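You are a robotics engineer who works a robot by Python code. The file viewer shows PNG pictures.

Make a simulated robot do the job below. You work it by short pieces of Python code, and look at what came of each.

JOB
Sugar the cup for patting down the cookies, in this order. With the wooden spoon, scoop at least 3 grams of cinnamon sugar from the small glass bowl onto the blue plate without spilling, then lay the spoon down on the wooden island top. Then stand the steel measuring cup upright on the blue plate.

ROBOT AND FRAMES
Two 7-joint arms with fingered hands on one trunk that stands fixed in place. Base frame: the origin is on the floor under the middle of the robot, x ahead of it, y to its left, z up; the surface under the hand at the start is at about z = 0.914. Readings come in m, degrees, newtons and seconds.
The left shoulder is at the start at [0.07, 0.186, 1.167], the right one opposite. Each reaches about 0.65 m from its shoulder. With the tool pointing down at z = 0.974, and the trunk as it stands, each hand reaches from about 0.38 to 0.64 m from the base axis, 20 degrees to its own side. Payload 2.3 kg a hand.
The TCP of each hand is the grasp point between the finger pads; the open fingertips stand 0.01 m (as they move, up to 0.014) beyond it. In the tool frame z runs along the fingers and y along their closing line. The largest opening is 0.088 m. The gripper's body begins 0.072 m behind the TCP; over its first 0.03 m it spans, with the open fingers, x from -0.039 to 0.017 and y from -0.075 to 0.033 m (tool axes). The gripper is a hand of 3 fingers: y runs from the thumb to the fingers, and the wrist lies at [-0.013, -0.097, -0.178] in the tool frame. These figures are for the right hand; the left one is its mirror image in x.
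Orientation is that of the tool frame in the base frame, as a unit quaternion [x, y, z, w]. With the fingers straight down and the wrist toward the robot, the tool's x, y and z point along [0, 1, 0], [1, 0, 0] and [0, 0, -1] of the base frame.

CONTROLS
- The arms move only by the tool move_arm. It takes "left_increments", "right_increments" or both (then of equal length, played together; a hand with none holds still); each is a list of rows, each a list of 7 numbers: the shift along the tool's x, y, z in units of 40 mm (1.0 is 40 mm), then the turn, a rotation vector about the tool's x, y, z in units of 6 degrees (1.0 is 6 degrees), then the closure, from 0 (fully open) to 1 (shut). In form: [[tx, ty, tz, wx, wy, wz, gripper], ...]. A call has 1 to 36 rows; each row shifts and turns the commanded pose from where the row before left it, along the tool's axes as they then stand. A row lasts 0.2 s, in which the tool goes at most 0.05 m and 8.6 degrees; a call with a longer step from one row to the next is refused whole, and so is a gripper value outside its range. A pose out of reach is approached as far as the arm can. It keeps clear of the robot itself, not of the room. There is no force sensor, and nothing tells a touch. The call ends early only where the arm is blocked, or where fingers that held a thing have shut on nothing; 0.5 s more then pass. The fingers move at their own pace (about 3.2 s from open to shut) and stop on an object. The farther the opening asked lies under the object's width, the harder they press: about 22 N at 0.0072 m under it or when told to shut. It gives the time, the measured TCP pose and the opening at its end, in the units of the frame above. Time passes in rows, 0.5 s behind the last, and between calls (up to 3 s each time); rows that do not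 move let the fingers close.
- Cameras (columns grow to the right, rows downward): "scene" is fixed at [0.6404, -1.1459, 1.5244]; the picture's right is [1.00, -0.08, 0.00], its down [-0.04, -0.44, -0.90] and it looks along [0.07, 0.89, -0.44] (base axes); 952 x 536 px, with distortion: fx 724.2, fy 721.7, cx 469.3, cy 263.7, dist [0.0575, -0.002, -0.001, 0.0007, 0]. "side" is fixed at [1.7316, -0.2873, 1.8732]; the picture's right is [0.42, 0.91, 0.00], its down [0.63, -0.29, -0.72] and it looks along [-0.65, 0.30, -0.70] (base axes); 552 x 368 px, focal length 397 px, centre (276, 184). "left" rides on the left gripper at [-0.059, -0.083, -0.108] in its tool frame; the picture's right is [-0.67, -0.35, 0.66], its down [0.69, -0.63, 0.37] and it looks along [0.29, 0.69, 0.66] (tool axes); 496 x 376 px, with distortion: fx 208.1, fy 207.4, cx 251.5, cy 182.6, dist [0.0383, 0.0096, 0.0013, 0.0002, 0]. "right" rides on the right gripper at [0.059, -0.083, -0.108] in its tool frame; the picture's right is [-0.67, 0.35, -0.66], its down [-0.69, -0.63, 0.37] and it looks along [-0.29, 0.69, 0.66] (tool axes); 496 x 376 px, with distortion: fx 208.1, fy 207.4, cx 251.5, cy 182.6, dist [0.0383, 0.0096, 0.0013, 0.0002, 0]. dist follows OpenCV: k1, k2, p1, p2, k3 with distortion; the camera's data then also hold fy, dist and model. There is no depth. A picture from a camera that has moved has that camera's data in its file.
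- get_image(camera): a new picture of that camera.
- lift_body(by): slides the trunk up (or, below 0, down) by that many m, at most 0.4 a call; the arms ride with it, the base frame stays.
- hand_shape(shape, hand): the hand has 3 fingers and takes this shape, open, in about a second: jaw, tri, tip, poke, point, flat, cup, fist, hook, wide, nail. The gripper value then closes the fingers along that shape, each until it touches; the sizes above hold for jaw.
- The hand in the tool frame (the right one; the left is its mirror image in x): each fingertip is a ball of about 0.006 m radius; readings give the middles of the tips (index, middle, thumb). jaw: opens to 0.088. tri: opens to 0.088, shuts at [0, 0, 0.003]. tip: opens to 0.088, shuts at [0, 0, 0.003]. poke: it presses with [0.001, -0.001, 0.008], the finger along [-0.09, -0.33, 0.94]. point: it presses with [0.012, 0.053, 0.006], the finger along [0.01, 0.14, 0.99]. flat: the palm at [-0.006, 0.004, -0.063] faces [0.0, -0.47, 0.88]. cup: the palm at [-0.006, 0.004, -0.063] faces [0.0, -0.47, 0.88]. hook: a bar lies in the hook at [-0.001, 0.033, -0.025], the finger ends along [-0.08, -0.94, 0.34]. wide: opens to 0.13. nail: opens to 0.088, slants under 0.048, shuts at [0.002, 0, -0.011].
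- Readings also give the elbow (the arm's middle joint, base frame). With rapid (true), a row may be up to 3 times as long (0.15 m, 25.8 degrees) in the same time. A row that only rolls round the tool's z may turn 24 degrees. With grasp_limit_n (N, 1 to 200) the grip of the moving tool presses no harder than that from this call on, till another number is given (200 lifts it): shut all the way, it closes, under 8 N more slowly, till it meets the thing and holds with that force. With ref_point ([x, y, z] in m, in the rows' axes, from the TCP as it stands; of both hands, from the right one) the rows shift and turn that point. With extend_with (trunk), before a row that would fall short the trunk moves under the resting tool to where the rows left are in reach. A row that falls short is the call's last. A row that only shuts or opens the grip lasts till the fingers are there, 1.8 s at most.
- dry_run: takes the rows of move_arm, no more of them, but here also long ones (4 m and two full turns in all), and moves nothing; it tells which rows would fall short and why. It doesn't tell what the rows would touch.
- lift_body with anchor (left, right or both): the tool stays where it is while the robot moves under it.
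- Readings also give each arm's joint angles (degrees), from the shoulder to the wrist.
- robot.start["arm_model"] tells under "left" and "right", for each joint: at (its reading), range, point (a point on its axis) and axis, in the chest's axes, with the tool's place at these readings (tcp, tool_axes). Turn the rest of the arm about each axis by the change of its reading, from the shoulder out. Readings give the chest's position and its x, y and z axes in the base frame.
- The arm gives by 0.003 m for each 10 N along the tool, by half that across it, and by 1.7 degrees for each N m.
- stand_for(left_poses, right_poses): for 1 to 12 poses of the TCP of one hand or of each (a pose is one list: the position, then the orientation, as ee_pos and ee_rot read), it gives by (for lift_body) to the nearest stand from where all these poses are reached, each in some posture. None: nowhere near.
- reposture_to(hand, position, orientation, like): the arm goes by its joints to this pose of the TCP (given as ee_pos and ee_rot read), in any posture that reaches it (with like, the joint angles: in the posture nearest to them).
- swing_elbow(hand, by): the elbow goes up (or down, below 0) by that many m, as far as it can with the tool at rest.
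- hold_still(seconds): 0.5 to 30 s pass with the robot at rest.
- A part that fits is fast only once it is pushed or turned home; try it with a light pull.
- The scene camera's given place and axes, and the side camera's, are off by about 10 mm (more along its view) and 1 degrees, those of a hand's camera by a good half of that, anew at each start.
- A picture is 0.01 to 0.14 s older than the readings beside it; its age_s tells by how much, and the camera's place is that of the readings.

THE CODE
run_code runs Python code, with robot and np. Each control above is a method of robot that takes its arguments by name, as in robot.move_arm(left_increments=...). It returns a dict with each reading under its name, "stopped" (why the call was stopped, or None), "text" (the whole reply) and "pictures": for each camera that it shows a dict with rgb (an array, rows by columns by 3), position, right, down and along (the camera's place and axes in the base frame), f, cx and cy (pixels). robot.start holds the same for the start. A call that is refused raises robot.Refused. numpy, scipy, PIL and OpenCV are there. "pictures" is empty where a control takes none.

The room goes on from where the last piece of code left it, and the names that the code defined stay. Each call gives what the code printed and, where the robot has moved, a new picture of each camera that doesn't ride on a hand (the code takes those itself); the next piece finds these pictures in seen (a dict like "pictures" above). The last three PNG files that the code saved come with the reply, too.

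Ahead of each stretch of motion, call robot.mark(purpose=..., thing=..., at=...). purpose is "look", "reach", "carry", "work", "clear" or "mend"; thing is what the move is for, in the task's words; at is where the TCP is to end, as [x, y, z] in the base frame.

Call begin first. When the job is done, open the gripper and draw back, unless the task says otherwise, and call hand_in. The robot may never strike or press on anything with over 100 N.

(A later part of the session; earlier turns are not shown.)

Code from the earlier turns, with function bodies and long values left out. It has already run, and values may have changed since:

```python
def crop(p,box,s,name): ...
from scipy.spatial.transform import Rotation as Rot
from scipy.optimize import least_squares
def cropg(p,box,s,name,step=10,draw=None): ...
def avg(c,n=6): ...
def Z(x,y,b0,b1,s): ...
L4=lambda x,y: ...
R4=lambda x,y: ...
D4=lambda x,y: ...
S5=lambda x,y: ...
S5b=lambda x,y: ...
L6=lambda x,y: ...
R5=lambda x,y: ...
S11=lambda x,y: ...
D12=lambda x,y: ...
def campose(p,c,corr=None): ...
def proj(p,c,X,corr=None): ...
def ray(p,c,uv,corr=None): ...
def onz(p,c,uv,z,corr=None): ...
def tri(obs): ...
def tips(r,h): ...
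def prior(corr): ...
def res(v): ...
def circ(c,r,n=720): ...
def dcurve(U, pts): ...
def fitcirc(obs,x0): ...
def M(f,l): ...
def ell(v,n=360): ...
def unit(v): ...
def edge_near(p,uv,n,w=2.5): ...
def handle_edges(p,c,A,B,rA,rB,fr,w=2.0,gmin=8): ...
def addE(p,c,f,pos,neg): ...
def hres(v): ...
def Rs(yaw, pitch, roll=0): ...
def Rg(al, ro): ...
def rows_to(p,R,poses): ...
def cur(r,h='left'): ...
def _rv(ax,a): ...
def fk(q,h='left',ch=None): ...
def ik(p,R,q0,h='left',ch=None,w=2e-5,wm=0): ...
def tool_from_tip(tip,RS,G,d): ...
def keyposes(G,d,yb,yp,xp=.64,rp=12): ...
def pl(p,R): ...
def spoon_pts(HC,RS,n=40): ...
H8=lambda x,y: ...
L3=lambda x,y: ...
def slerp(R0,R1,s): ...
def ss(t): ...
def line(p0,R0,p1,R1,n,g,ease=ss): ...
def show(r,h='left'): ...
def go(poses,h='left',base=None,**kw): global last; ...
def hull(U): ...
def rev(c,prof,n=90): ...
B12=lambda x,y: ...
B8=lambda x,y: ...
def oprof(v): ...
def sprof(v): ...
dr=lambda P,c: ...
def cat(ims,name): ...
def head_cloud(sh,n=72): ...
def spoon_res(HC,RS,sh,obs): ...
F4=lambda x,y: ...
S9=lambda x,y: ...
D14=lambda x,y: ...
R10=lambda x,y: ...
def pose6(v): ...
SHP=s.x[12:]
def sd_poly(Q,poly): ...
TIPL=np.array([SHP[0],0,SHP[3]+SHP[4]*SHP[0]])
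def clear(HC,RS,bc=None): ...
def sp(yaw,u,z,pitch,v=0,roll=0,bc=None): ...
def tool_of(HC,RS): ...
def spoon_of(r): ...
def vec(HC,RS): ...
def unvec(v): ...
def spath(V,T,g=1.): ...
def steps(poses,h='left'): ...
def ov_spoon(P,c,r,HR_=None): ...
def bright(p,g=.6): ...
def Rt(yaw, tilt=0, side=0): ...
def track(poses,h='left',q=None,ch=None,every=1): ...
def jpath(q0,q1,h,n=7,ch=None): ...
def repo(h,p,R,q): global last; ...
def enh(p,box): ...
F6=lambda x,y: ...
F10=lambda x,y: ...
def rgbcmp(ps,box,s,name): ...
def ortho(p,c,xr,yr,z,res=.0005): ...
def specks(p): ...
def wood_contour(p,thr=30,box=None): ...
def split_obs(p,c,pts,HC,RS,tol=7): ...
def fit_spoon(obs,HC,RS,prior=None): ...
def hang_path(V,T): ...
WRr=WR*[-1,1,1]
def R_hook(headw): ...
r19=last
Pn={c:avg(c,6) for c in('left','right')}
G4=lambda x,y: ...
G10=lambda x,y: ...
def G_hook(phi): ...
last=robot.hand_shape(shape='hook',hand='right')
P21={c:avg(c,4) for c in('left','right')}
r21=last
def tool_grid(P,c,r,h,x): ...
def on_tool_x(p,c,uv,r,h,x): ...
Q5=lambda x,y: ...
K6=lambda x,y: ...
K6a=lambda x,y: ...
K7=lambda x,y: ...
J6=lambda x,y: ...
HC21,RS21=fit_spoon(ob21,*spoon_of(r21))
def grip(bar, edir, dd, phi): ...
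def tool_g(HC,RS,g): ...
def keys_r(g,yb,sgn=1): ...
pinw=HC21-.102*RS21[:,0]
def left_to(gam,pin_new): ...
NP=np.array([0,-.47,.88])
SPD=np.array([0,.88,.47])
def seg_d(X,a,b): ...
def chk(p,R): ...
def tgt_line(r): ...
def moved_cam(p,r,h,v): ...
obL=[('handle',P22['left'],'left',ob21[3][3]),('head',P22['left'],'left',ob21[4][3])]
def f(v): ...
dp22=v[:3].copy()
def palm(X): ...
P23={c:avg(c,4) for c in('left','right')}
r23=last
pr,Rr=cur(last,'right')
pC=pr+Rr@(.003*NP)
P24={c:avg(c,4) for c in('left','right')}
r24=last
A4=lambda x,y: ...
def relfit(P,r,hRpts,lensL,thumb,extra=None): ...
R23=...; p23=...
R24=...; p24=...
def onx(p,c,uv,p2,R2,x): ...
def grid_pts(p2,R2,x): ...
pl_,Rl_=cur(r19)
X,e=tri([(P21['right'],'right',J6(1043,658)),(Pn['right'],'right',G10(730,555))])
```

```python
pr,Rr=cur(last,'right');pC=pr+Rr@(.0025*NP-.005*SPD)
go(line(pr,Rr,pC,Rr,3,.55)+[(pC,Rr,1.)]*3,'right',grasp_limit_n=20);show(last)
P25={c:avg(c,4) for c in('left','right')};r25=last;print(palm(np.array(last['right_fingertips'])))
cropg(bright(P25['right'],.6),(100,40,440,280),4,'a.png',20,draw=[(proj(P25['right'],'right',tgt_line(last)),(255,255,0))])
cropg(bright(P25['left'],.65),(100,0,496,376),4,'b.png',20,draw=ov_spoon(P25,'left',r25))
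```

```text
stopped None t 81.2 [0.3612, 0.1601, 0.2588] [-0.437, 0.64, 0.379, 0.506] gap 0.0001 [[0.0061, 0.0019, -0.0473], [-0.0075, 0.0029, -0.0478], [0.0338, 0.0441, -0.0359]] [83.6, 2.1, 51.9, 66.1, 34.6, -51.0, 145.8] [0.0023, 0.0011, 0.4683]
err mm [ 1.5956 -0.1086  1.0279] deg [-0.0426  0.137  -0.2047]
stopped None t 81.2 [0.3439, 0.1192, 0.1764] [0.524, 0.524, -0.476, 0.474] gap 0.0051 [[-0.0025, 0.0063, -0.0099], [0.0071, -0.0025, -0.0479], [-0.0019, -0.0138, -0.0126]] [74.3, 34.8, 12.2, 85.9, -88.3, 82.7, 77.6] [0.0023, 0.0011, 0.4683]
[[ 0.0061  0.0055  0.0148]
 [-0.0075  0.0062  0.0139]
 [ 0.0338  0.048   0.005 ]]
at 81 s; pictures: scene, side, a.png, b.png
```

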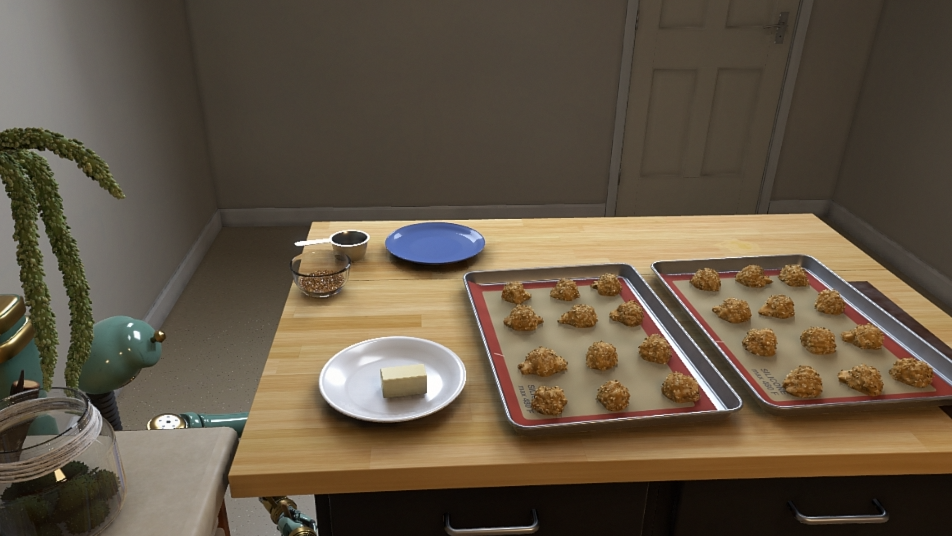

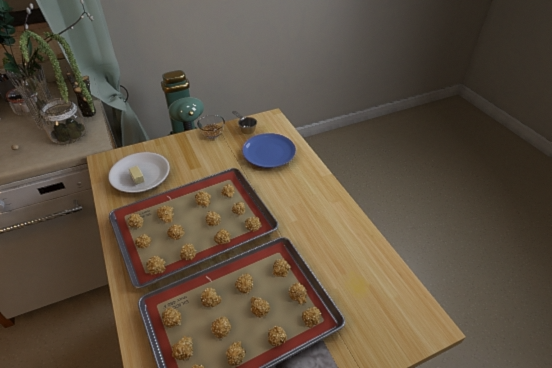

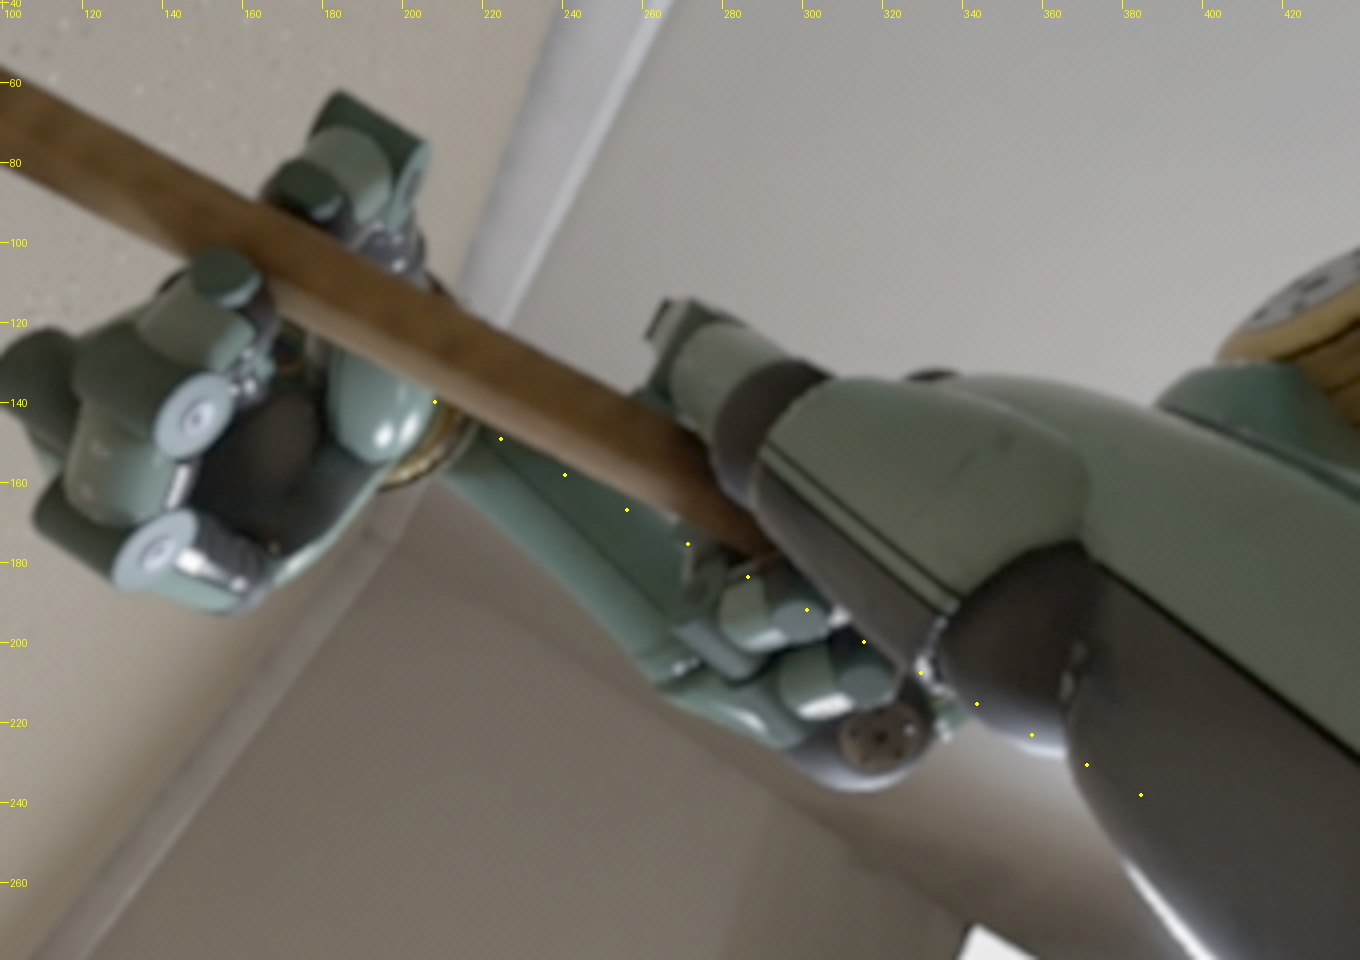

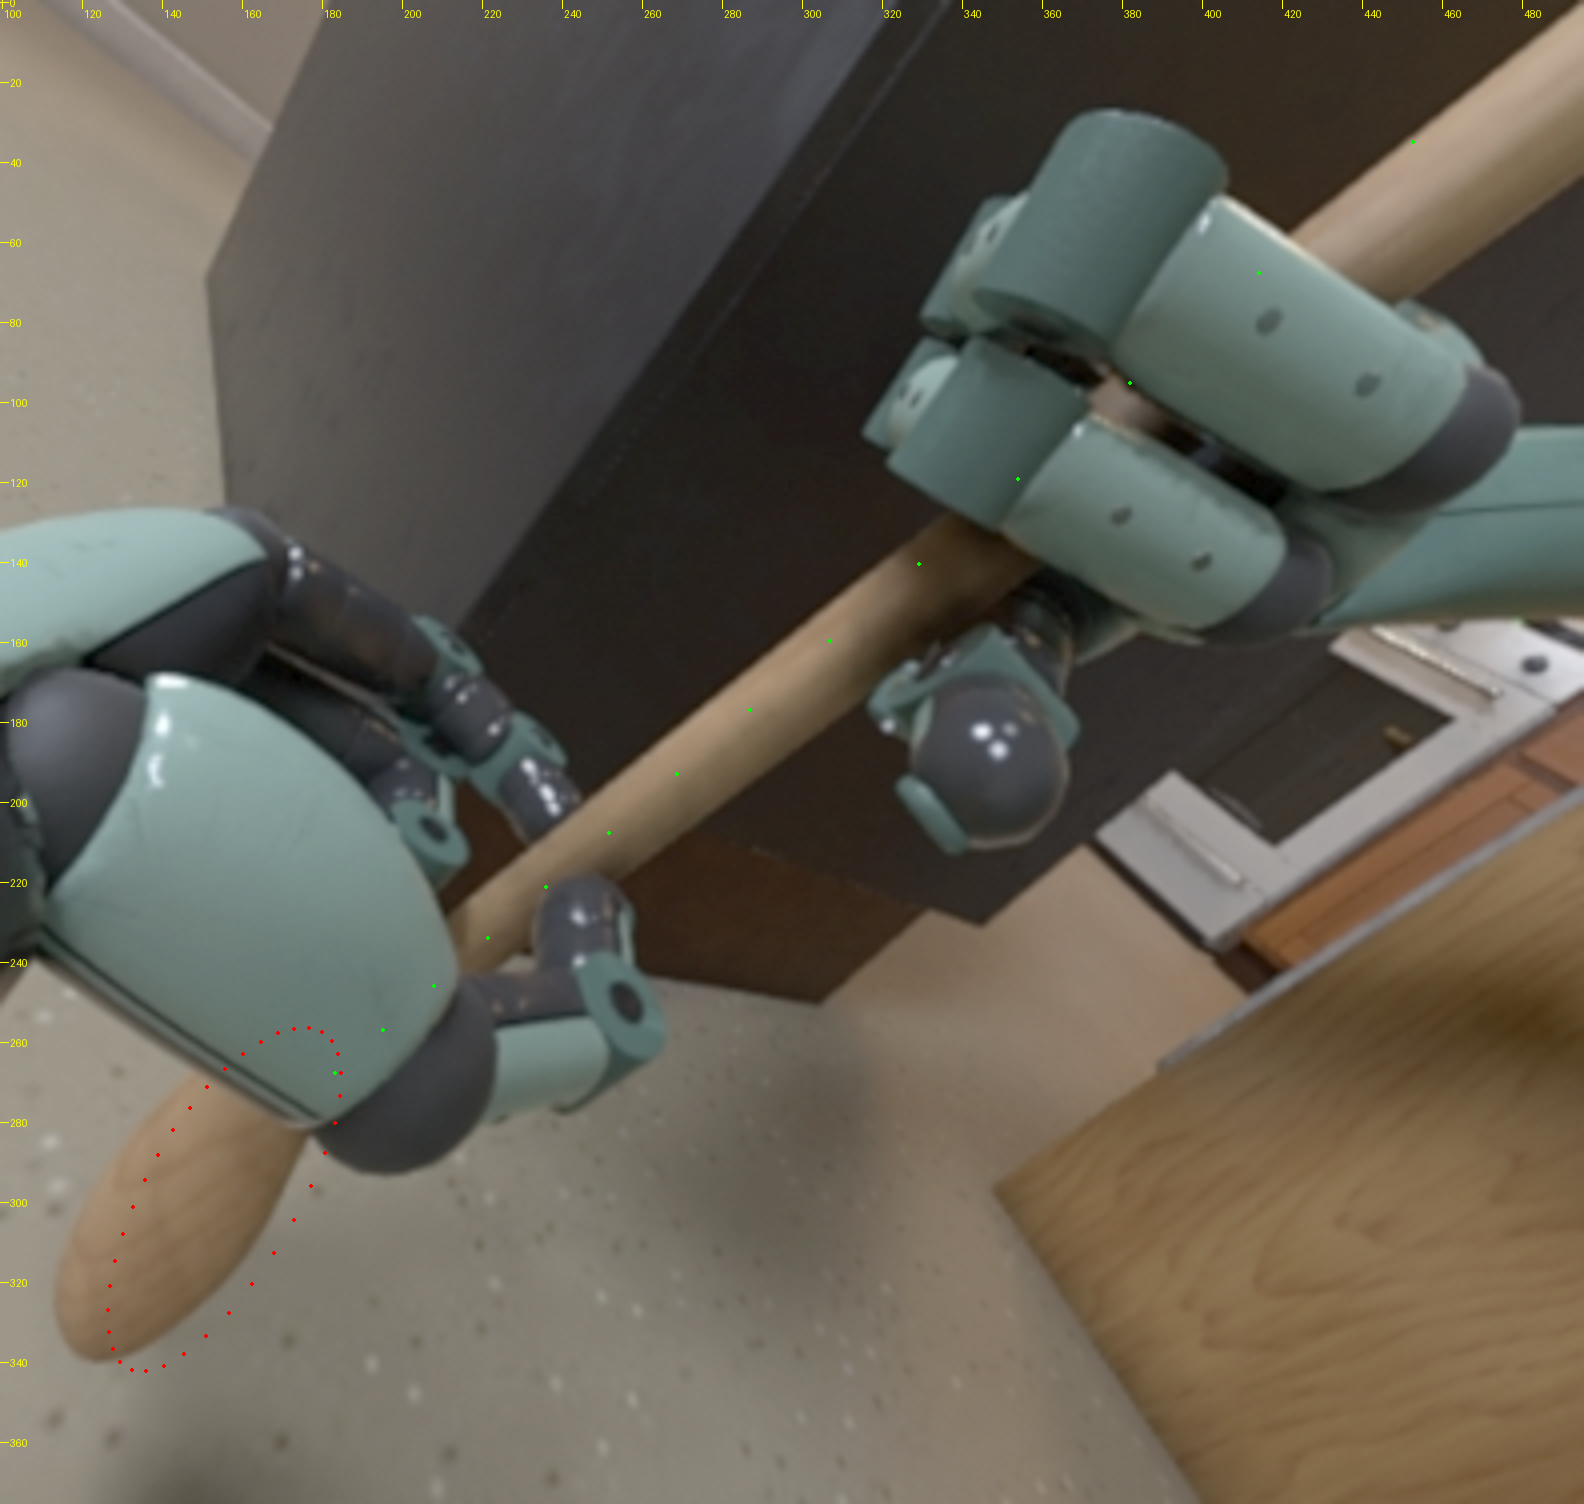

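```python
p,R=cur(last);p2=p+np.array([-.008,.045,0])
robot.mark(purpose='mend',thing='wooden spoon',at=[float(x) for x in p2])
go([(p,R,.7)]+line(p,R,p2,R,6,.7));show(last,'right')
P26={c:avg(c,4) for c in('left','right')};r26=last;print(palm(np.array(last['right_fingertips'])))
cropg(bright(P26['right'],.6),(0,0,440,280),3,'a.png',20,draw=[(proj(P26['right'],'right',tgt_line(last)),(255,255,0))])
cropg(bright(P26['left'],.65),(100,0,496,376),4,'b.png',20)
rgbcmp([P25['right'],P26['right'],P26['right']],(0,0,440,280),3,'c.png')
```

```text
stopped None t 84.1 [0.3365, 0.1649, 0.1757] [0.524, 0.524, -0.476, 0.474] gap 0.0269 [[-0.0027, 0.0191, -0.0096], [0.0074, -0.0033, -0.0406], [-0.0004, -0.0199, -0.0104]] [73.6, 40.4, 9.7, 80.8, -94.1, 86.4, 83.2] [0.002, 0.0018, 0.4665]
err mm [ 0.6  0.7 -0.7] deg [0. 0. 0.]
stopped None t 84.1 [0.3613, 0.1601, 0.2589] [-0.436, 0.64, 0.379, 0.506] gap 0.0001 [[0.0073, -0.0011, -0.0549], [-0.0083, -0.0026, -0.0565], [0.042, 0.0407, -0.0349]] [83.8, 2.2, 52.0, 66.4, 34.7, -50.9, 145.8] [0.002, 0.0018, 0.4665]
[[ 0.0073 -0.0007  0.0095]
 [-0.0083 -0.0028  0.0088]
 [ 0.042   0.0455  0.0075]]
at 84 s; pictures: scene, side, a.png, b.png, c.png
```

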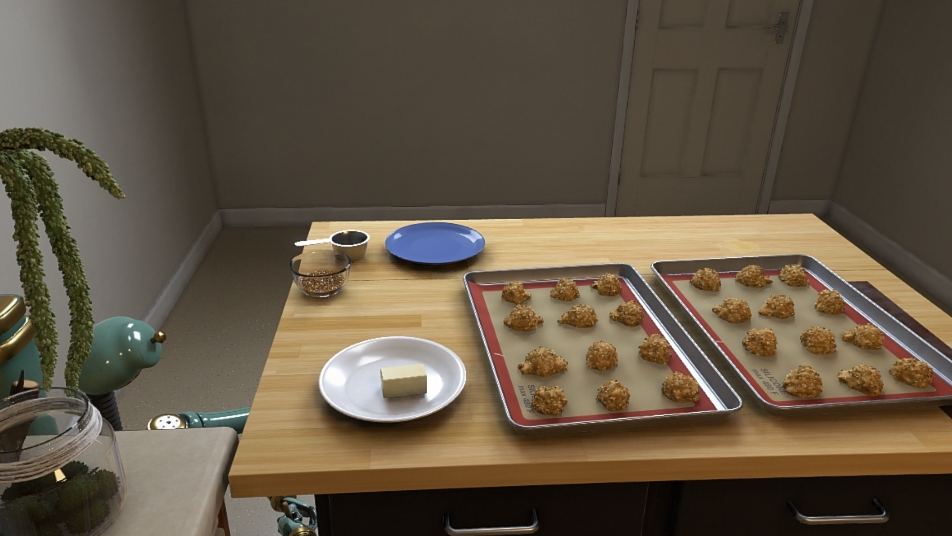

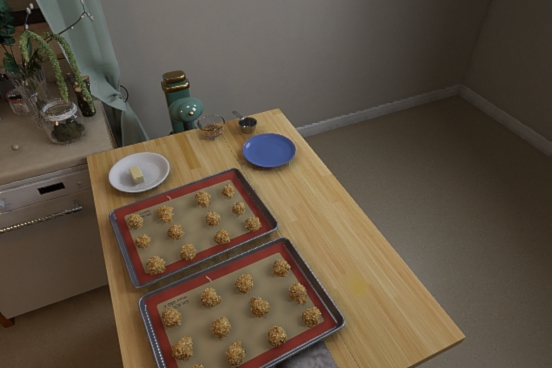

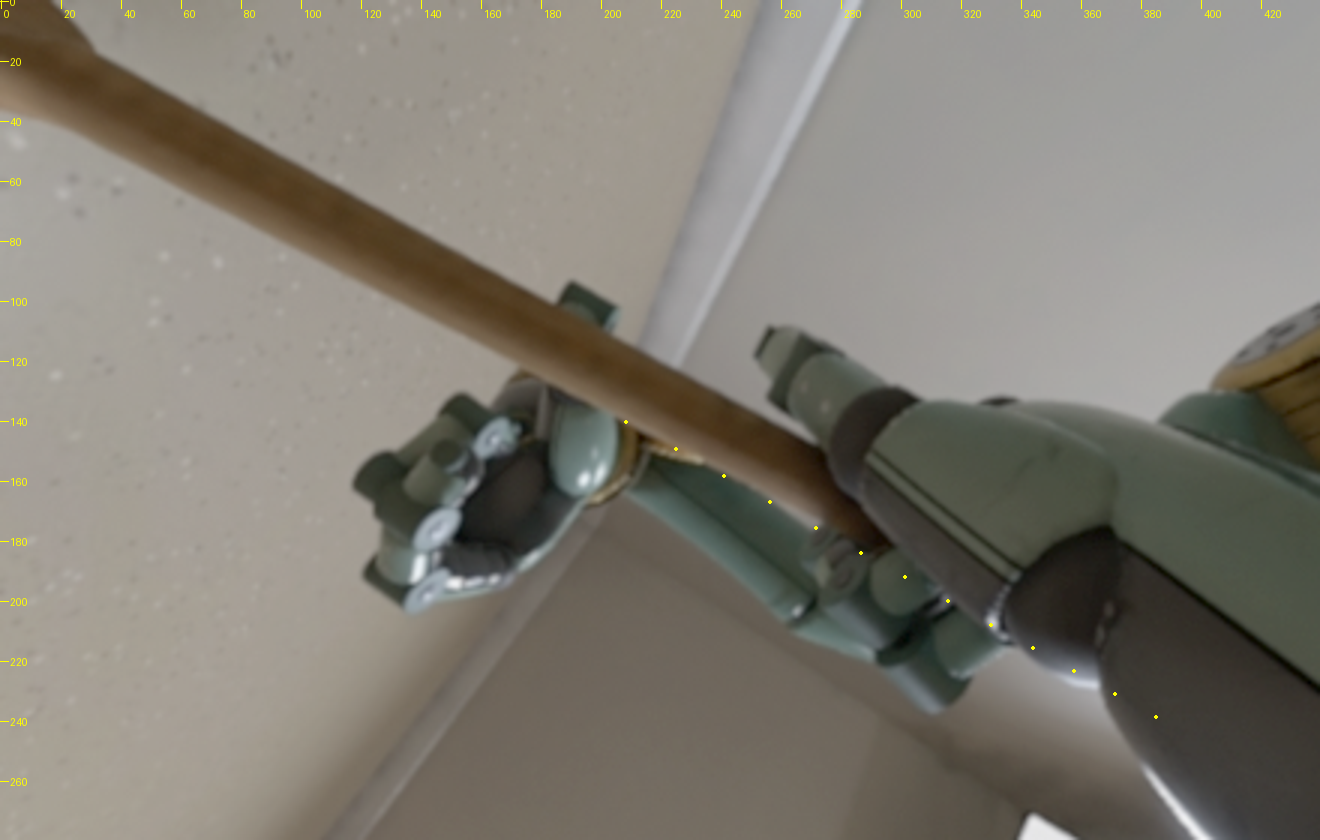

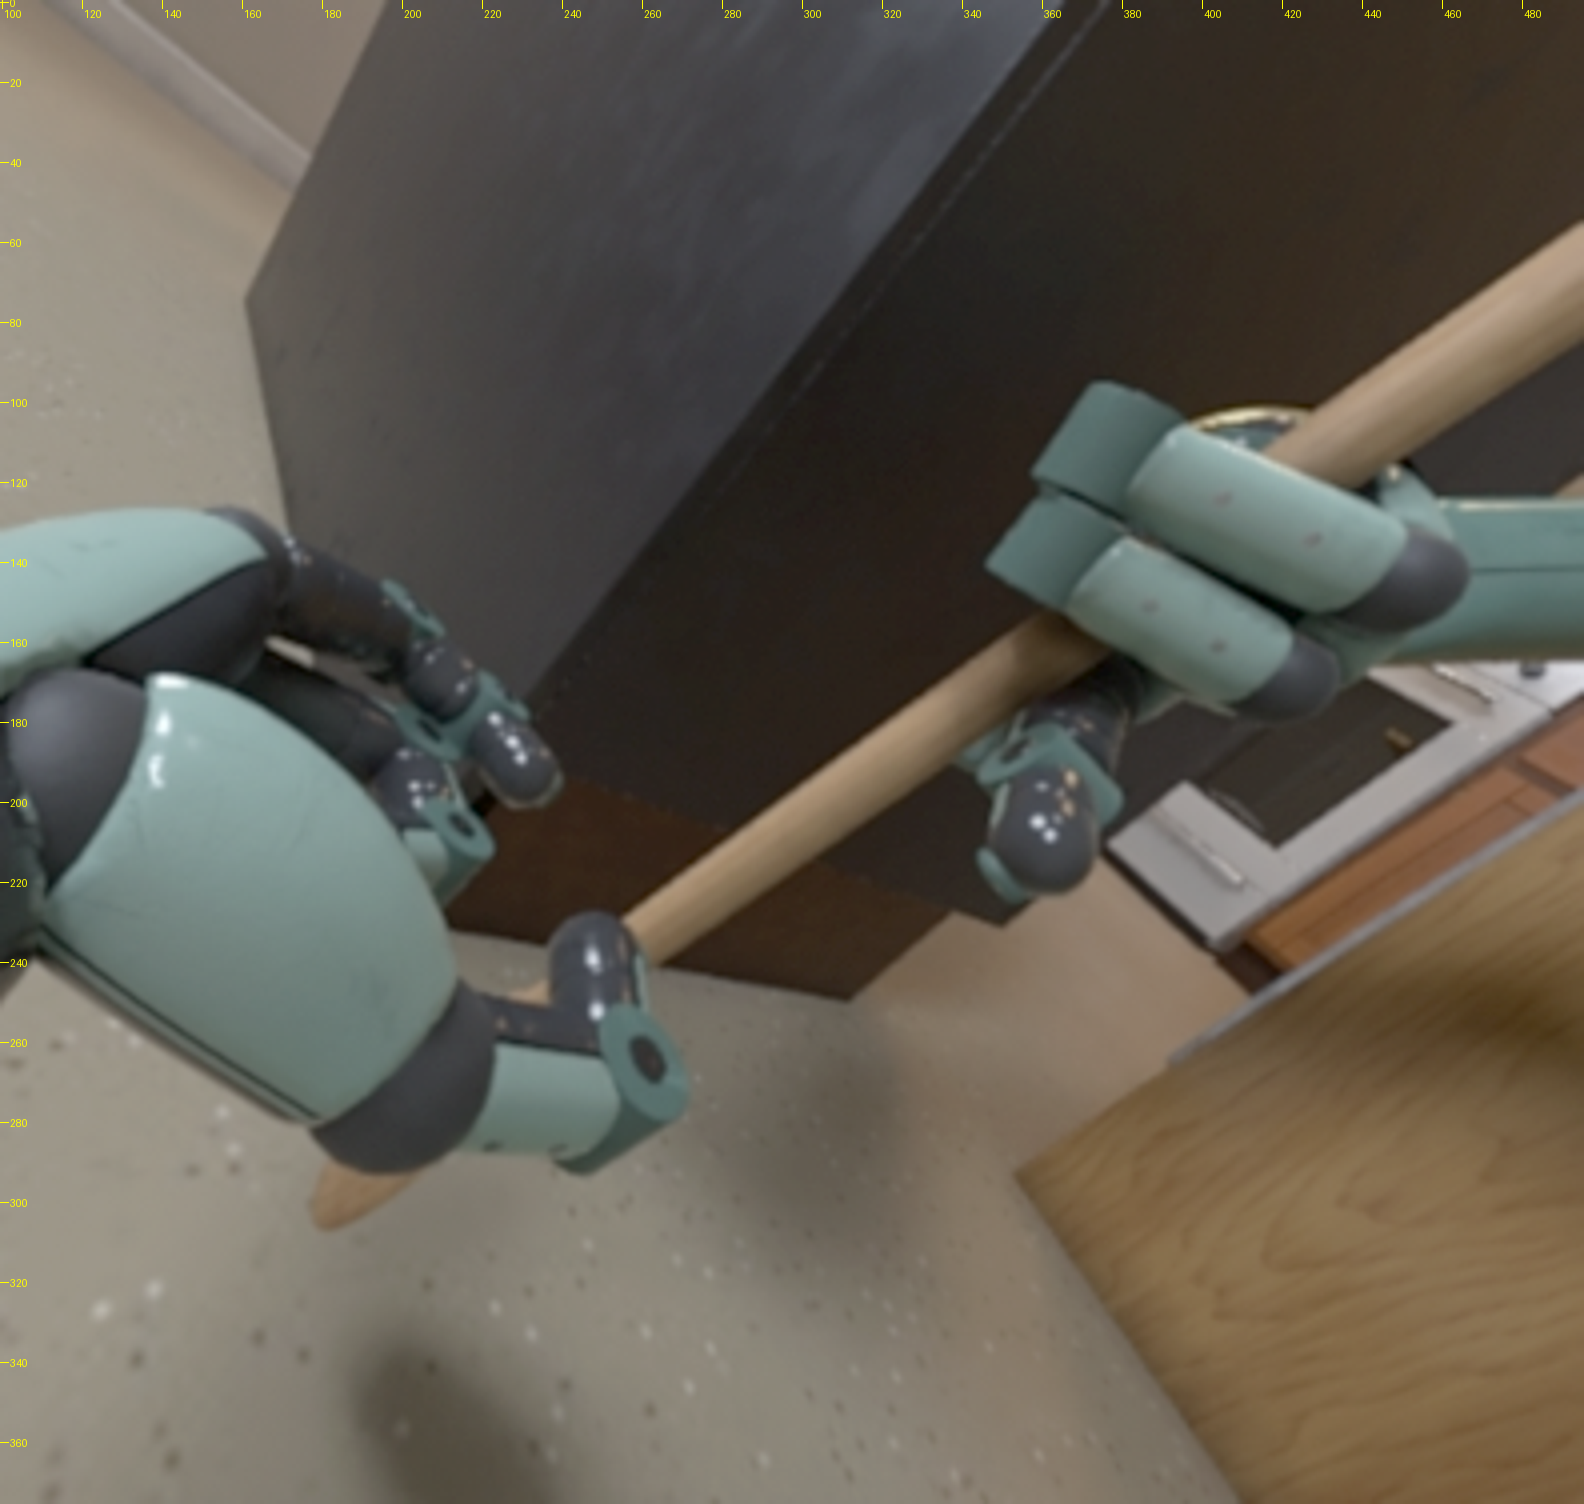

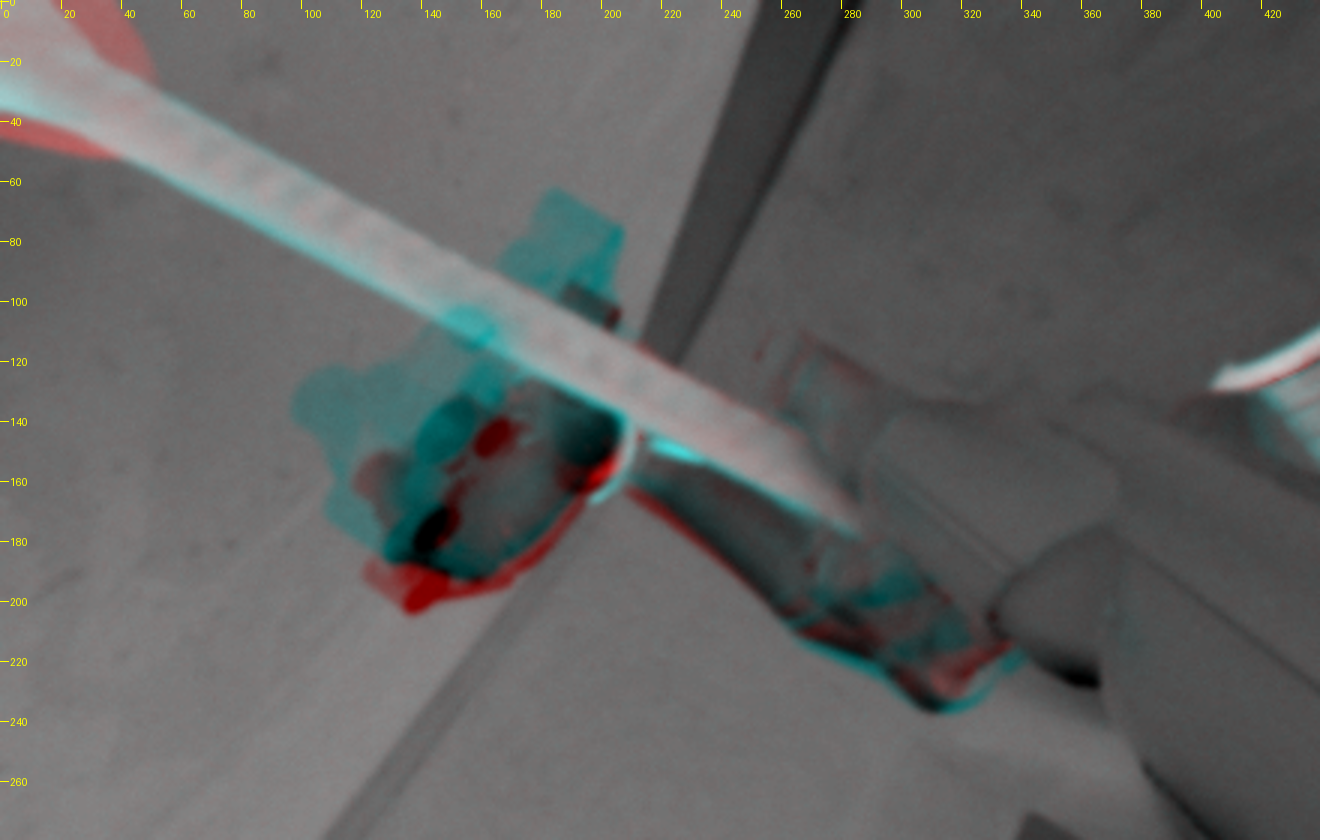

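```python
Pn={c:avg(c,6) for c in('left','right')}
cropg(bright(Pn['right'],.6),(0,0,150,110),10,'a.png',10)
cropg(bright(Pn['left'],.65),(160,220,280,376),8,'b.png',10)
cat([rgbcmp([P26['right'],Pn['right'],Pn['right']],(0,0,440,280),2,None),rgbcmp([P26['left'],Pn['left'],Pn['left']],(100,0,496,376),2,None)],'c.png')
def relfit2(P,r,oL,oR,thumb,HC0_,RS0_,lensL=None):
    pr,Rr=cur(r,'right')
    def f(v):
        q=moved_cam(P['right'],r,'right',v[:6]);HC=HC0_+v[6:9];RS=RS0_@Rot.from_rotvec(v[9:]).as_matrix()
        dR=Rot.from_rotvec(v[3:6]).as_matrix();th_=pr+v[:3]+dR@Rr@np.array(r['right_fingertips'][2])
        return np.r_[spoon_res(HC,RS,SHP,[(k,P['left'],'left',p) for k,p in oL]+[(k,q,'right',p) for k,p in oR]),
          (proj(P['left'],'left',th_)[0]-thumb)/2,(v[:3]-[.0007,.0053,.002])/.0015,(v[3:6]-np.radians([-.1,-.8,.45]))/.004,v[9:]/1.]
    s=least_squares(f,np.zeros(12),x_scale=([.001]*3+[.01]*3)*2);v=s.x
    R2=Rot.from_rotvec(v[3:6]).as_matrix()@Rr;p2=pr+v[:3];HC=HC0_+v[6:9];RS=RS0_@Rot.from_rotvec(v[9:]).as_matrix()
    hc=R2.T@(HC-p2);RSt=R2.T@RS;w=RSt.T@(WRr-hc)
    print(v[:3]*1e3,'rms',round(np.sqrt(np.mean(s.fun**2)),2),'tip',HC+RS@TIPL,'wrist in spoon',w,'phi',round(np.degrees(np.arctan2(-w[1],w[2])),1));print(palm(hc-np.array([.16,.195,.215])[:,None]*RSt[:,0]))
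    return HC,RS,hc,RSt
oL=[('handle',M(G4,[(700,860),(800,787),(900,715),(980,655),(1350,388),(1450,317),(1570,230),(700,933),(800,863),(900,794),(1420,445),(1500,390),(1570,341)])),('head',M(G4,[(322,1170),(310,1208),(328,1230),(365,1217),(405,1183)]))]
oR=[('handle',M(L3,[(150,80),(300,161),(450,243),(650,353),(740,402),(120,152),(250,221),(400,300),(490,348),(750,487)])),('head',M(L3,[(60,7),(80,30),(8,115)]))]
for ang in(-70,-40,40,70,100):
    relfit2(P26,r26,oL,oR,G4(1043,842),HC21+[0,.008,0],RS21@Rot.from_euler('X',ang,degrees=True).as_matrix())
```

```text
[-0.9733  6.6821  2.828 ] rms 2.14 tip [0.3455 0.1658 0.0526] wrist in spoon [-0.2525 -0.1245  0.0429] phi 71.0
[[ 0.0247  0.0003  0.009 ]
 [-0.0067 -0.0085 -0.0037]
 [-0.0247 -0.0136 -0.0109]]
[0.7112 5.5087 2.9695] rms 2.13 tip [0.3614 0.1424 0.0423] wrist in spoon [-0.2407  0.0101  0.1441] phi -4.0
[[ 0.0301  0.003   0.011 ]
 [-0.0023 -0.0013 -0.0014]
 [-0.0209 -0.0038 -0.0085]]
[-0.6735  6.9363  2.8076] rms 1.02 tip [0.3447 0.1533 0.0636] wrist in spoon [-0.2338  0.1217  0.0572] phi -64.8
[[ 0.0125 -0.003   0.0036]
 [-0.0192 -0.0105 -0.0092]
 [-0.0373 -0.0148 -0.0165]]
[-1.1709  6.0574  2.2196] rms 1.61 tip [0.3431 0.1508 0.0571] wrist in spoon [-0.2388  0.1265 -0.0362] phi -106.0
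[[ 0.0185 -0.0052  0.0058]
 [-0.0134 -0.0126 -0.0067]
 [-0.0316 -0.0168 -0.0138]]
[-1.165   6.0043  2.2391] rms 1.61 tip [0.3431 0.1507 0.0573] wrist in spoon [-0.2389  0.1257 -0.0361] phi -106.0
[[ 0.0184 -0.0059  0.0056]
 [-0.0134 -0.0133 -0.0068]
 [-0.0316 -0.0176 -0.014 ]]
at 84 s; pictures: a.png, b.png, c.png
```

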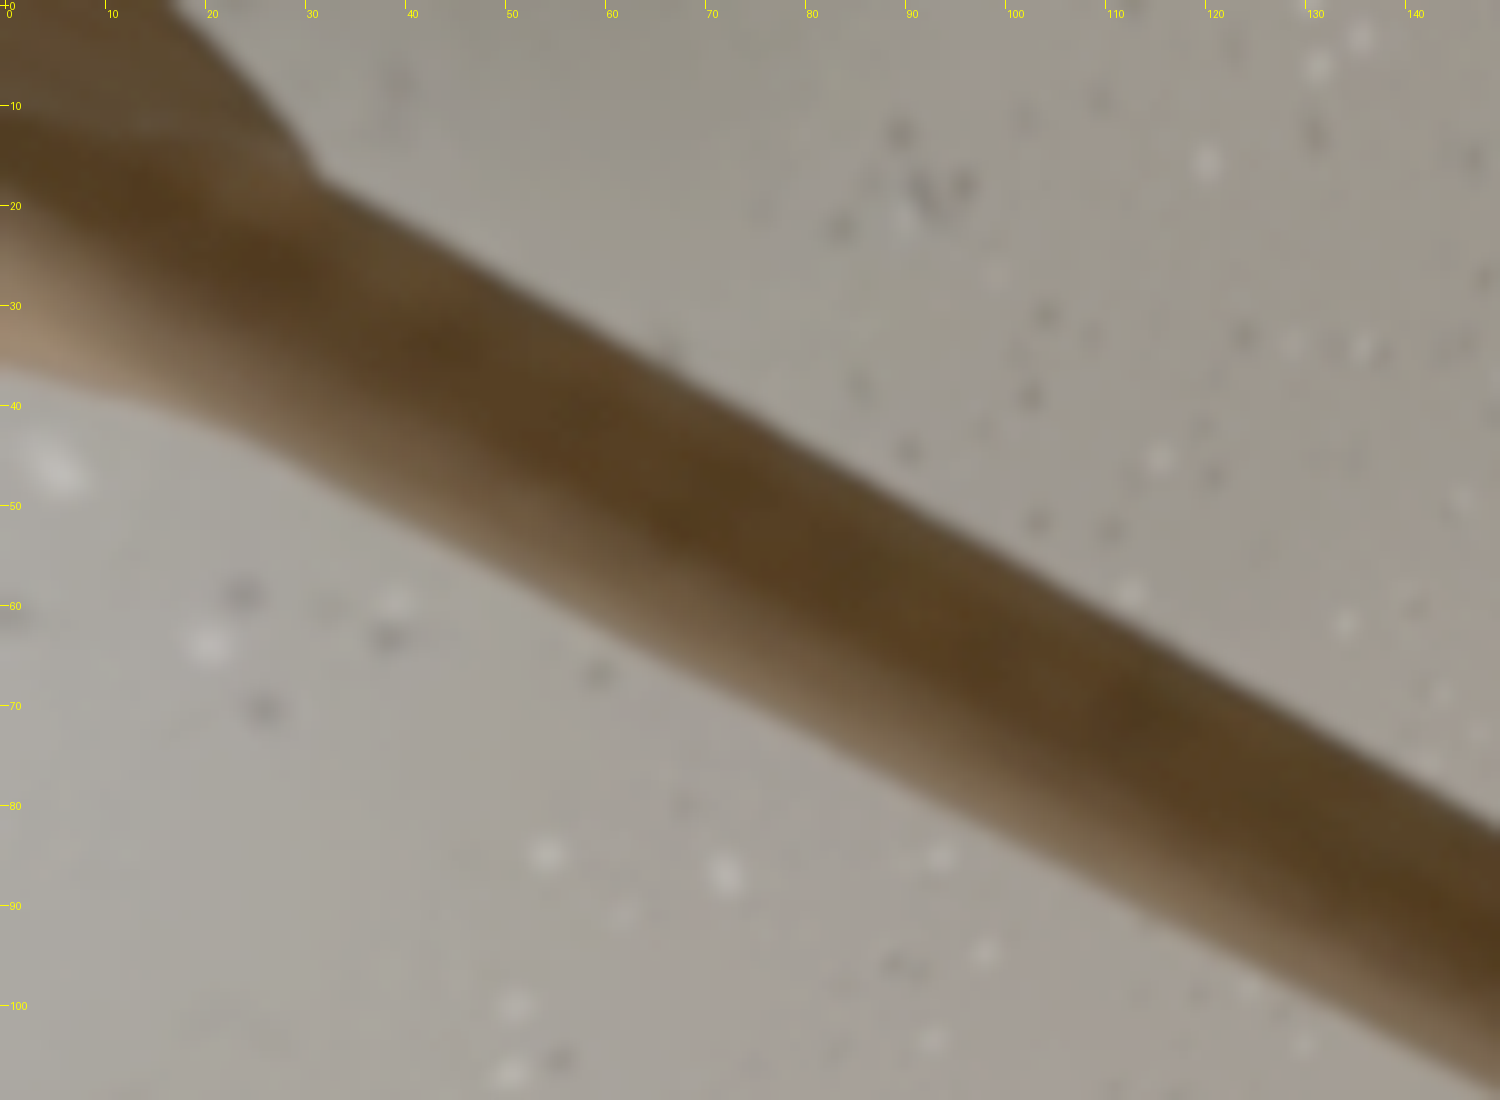

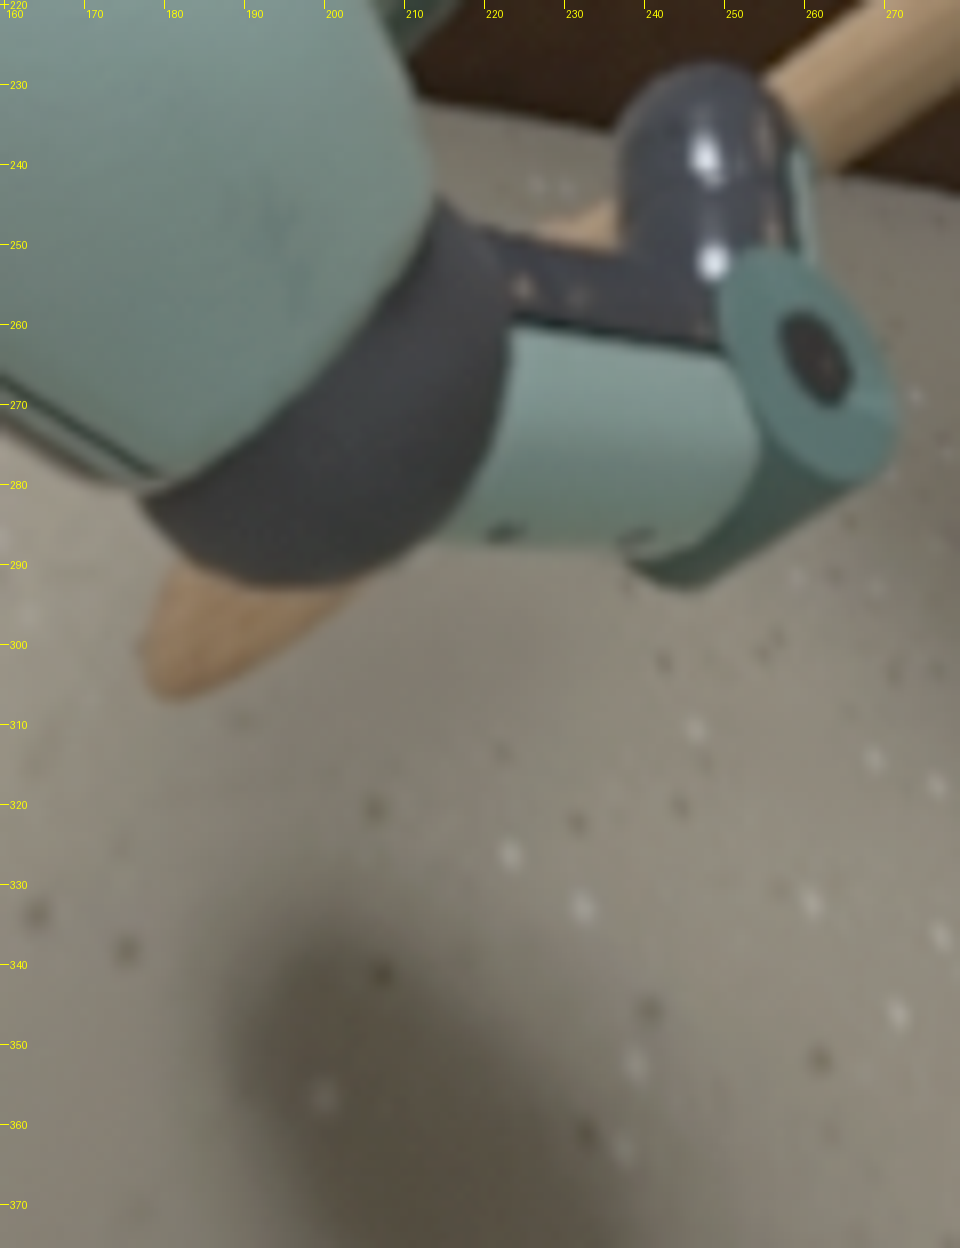

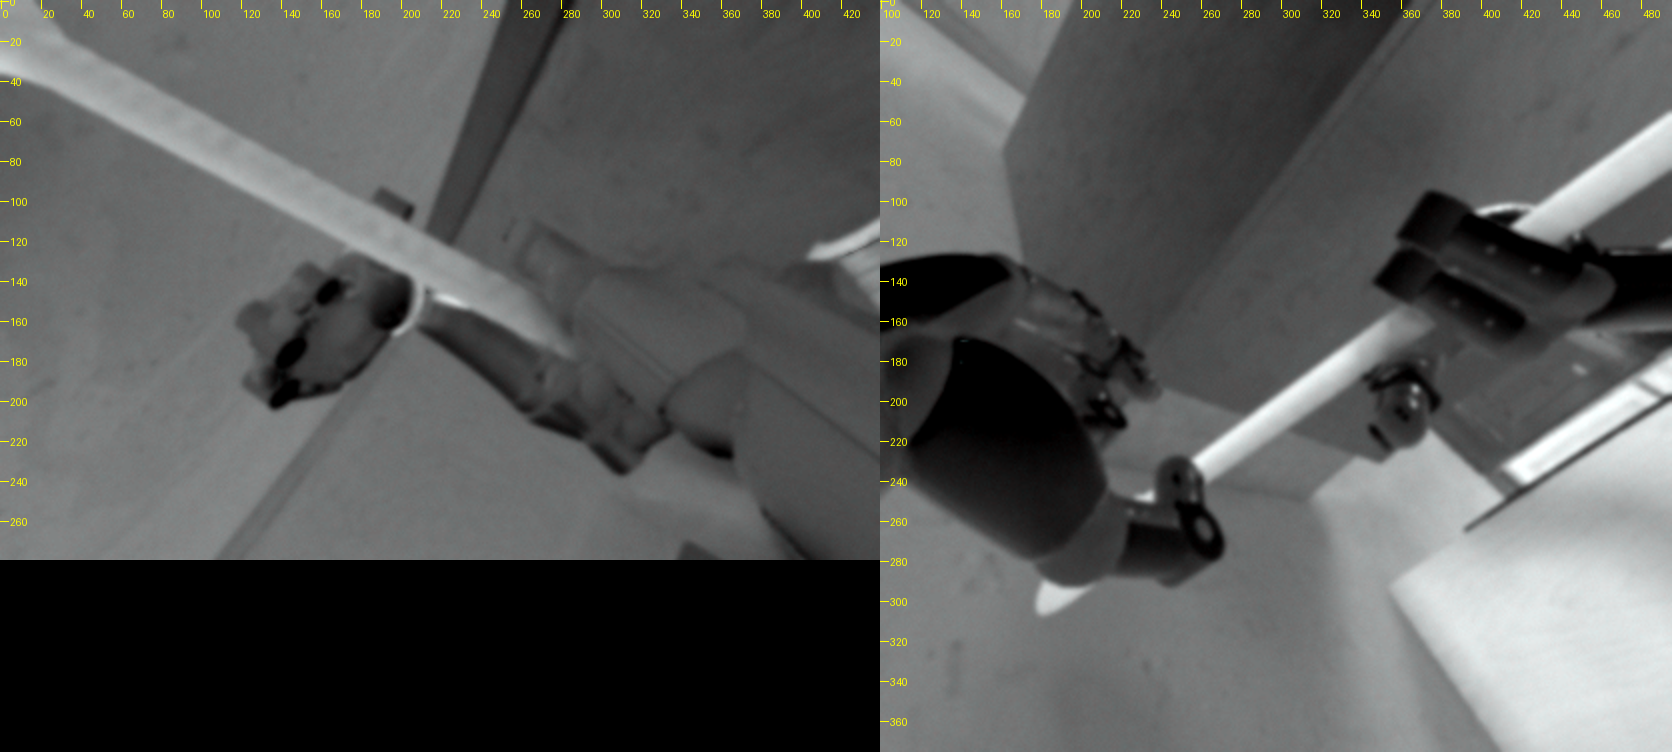

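```python
import inspect
P27={c:avg(c,6) for c in ['left','right','scene','side']};r27=last
cropg(P27['left'],(0,0,496,376),3,'a.png',step=20)
cropg(P27['right'],(0,0,496,376),3,'b.png',step=20)
print(proj(P27['scene'],'scene',[[0.34,0.13,0.05],[0.34,.13,.3]]))
cropg(P27['scene'],(270,330,450,536),5,'c.png',step=20)
```

```text
[[302.2314 584.2231]
 [292.9195 505.7708]]
at 84 s; pictures: a.png, b.png, c.png
```

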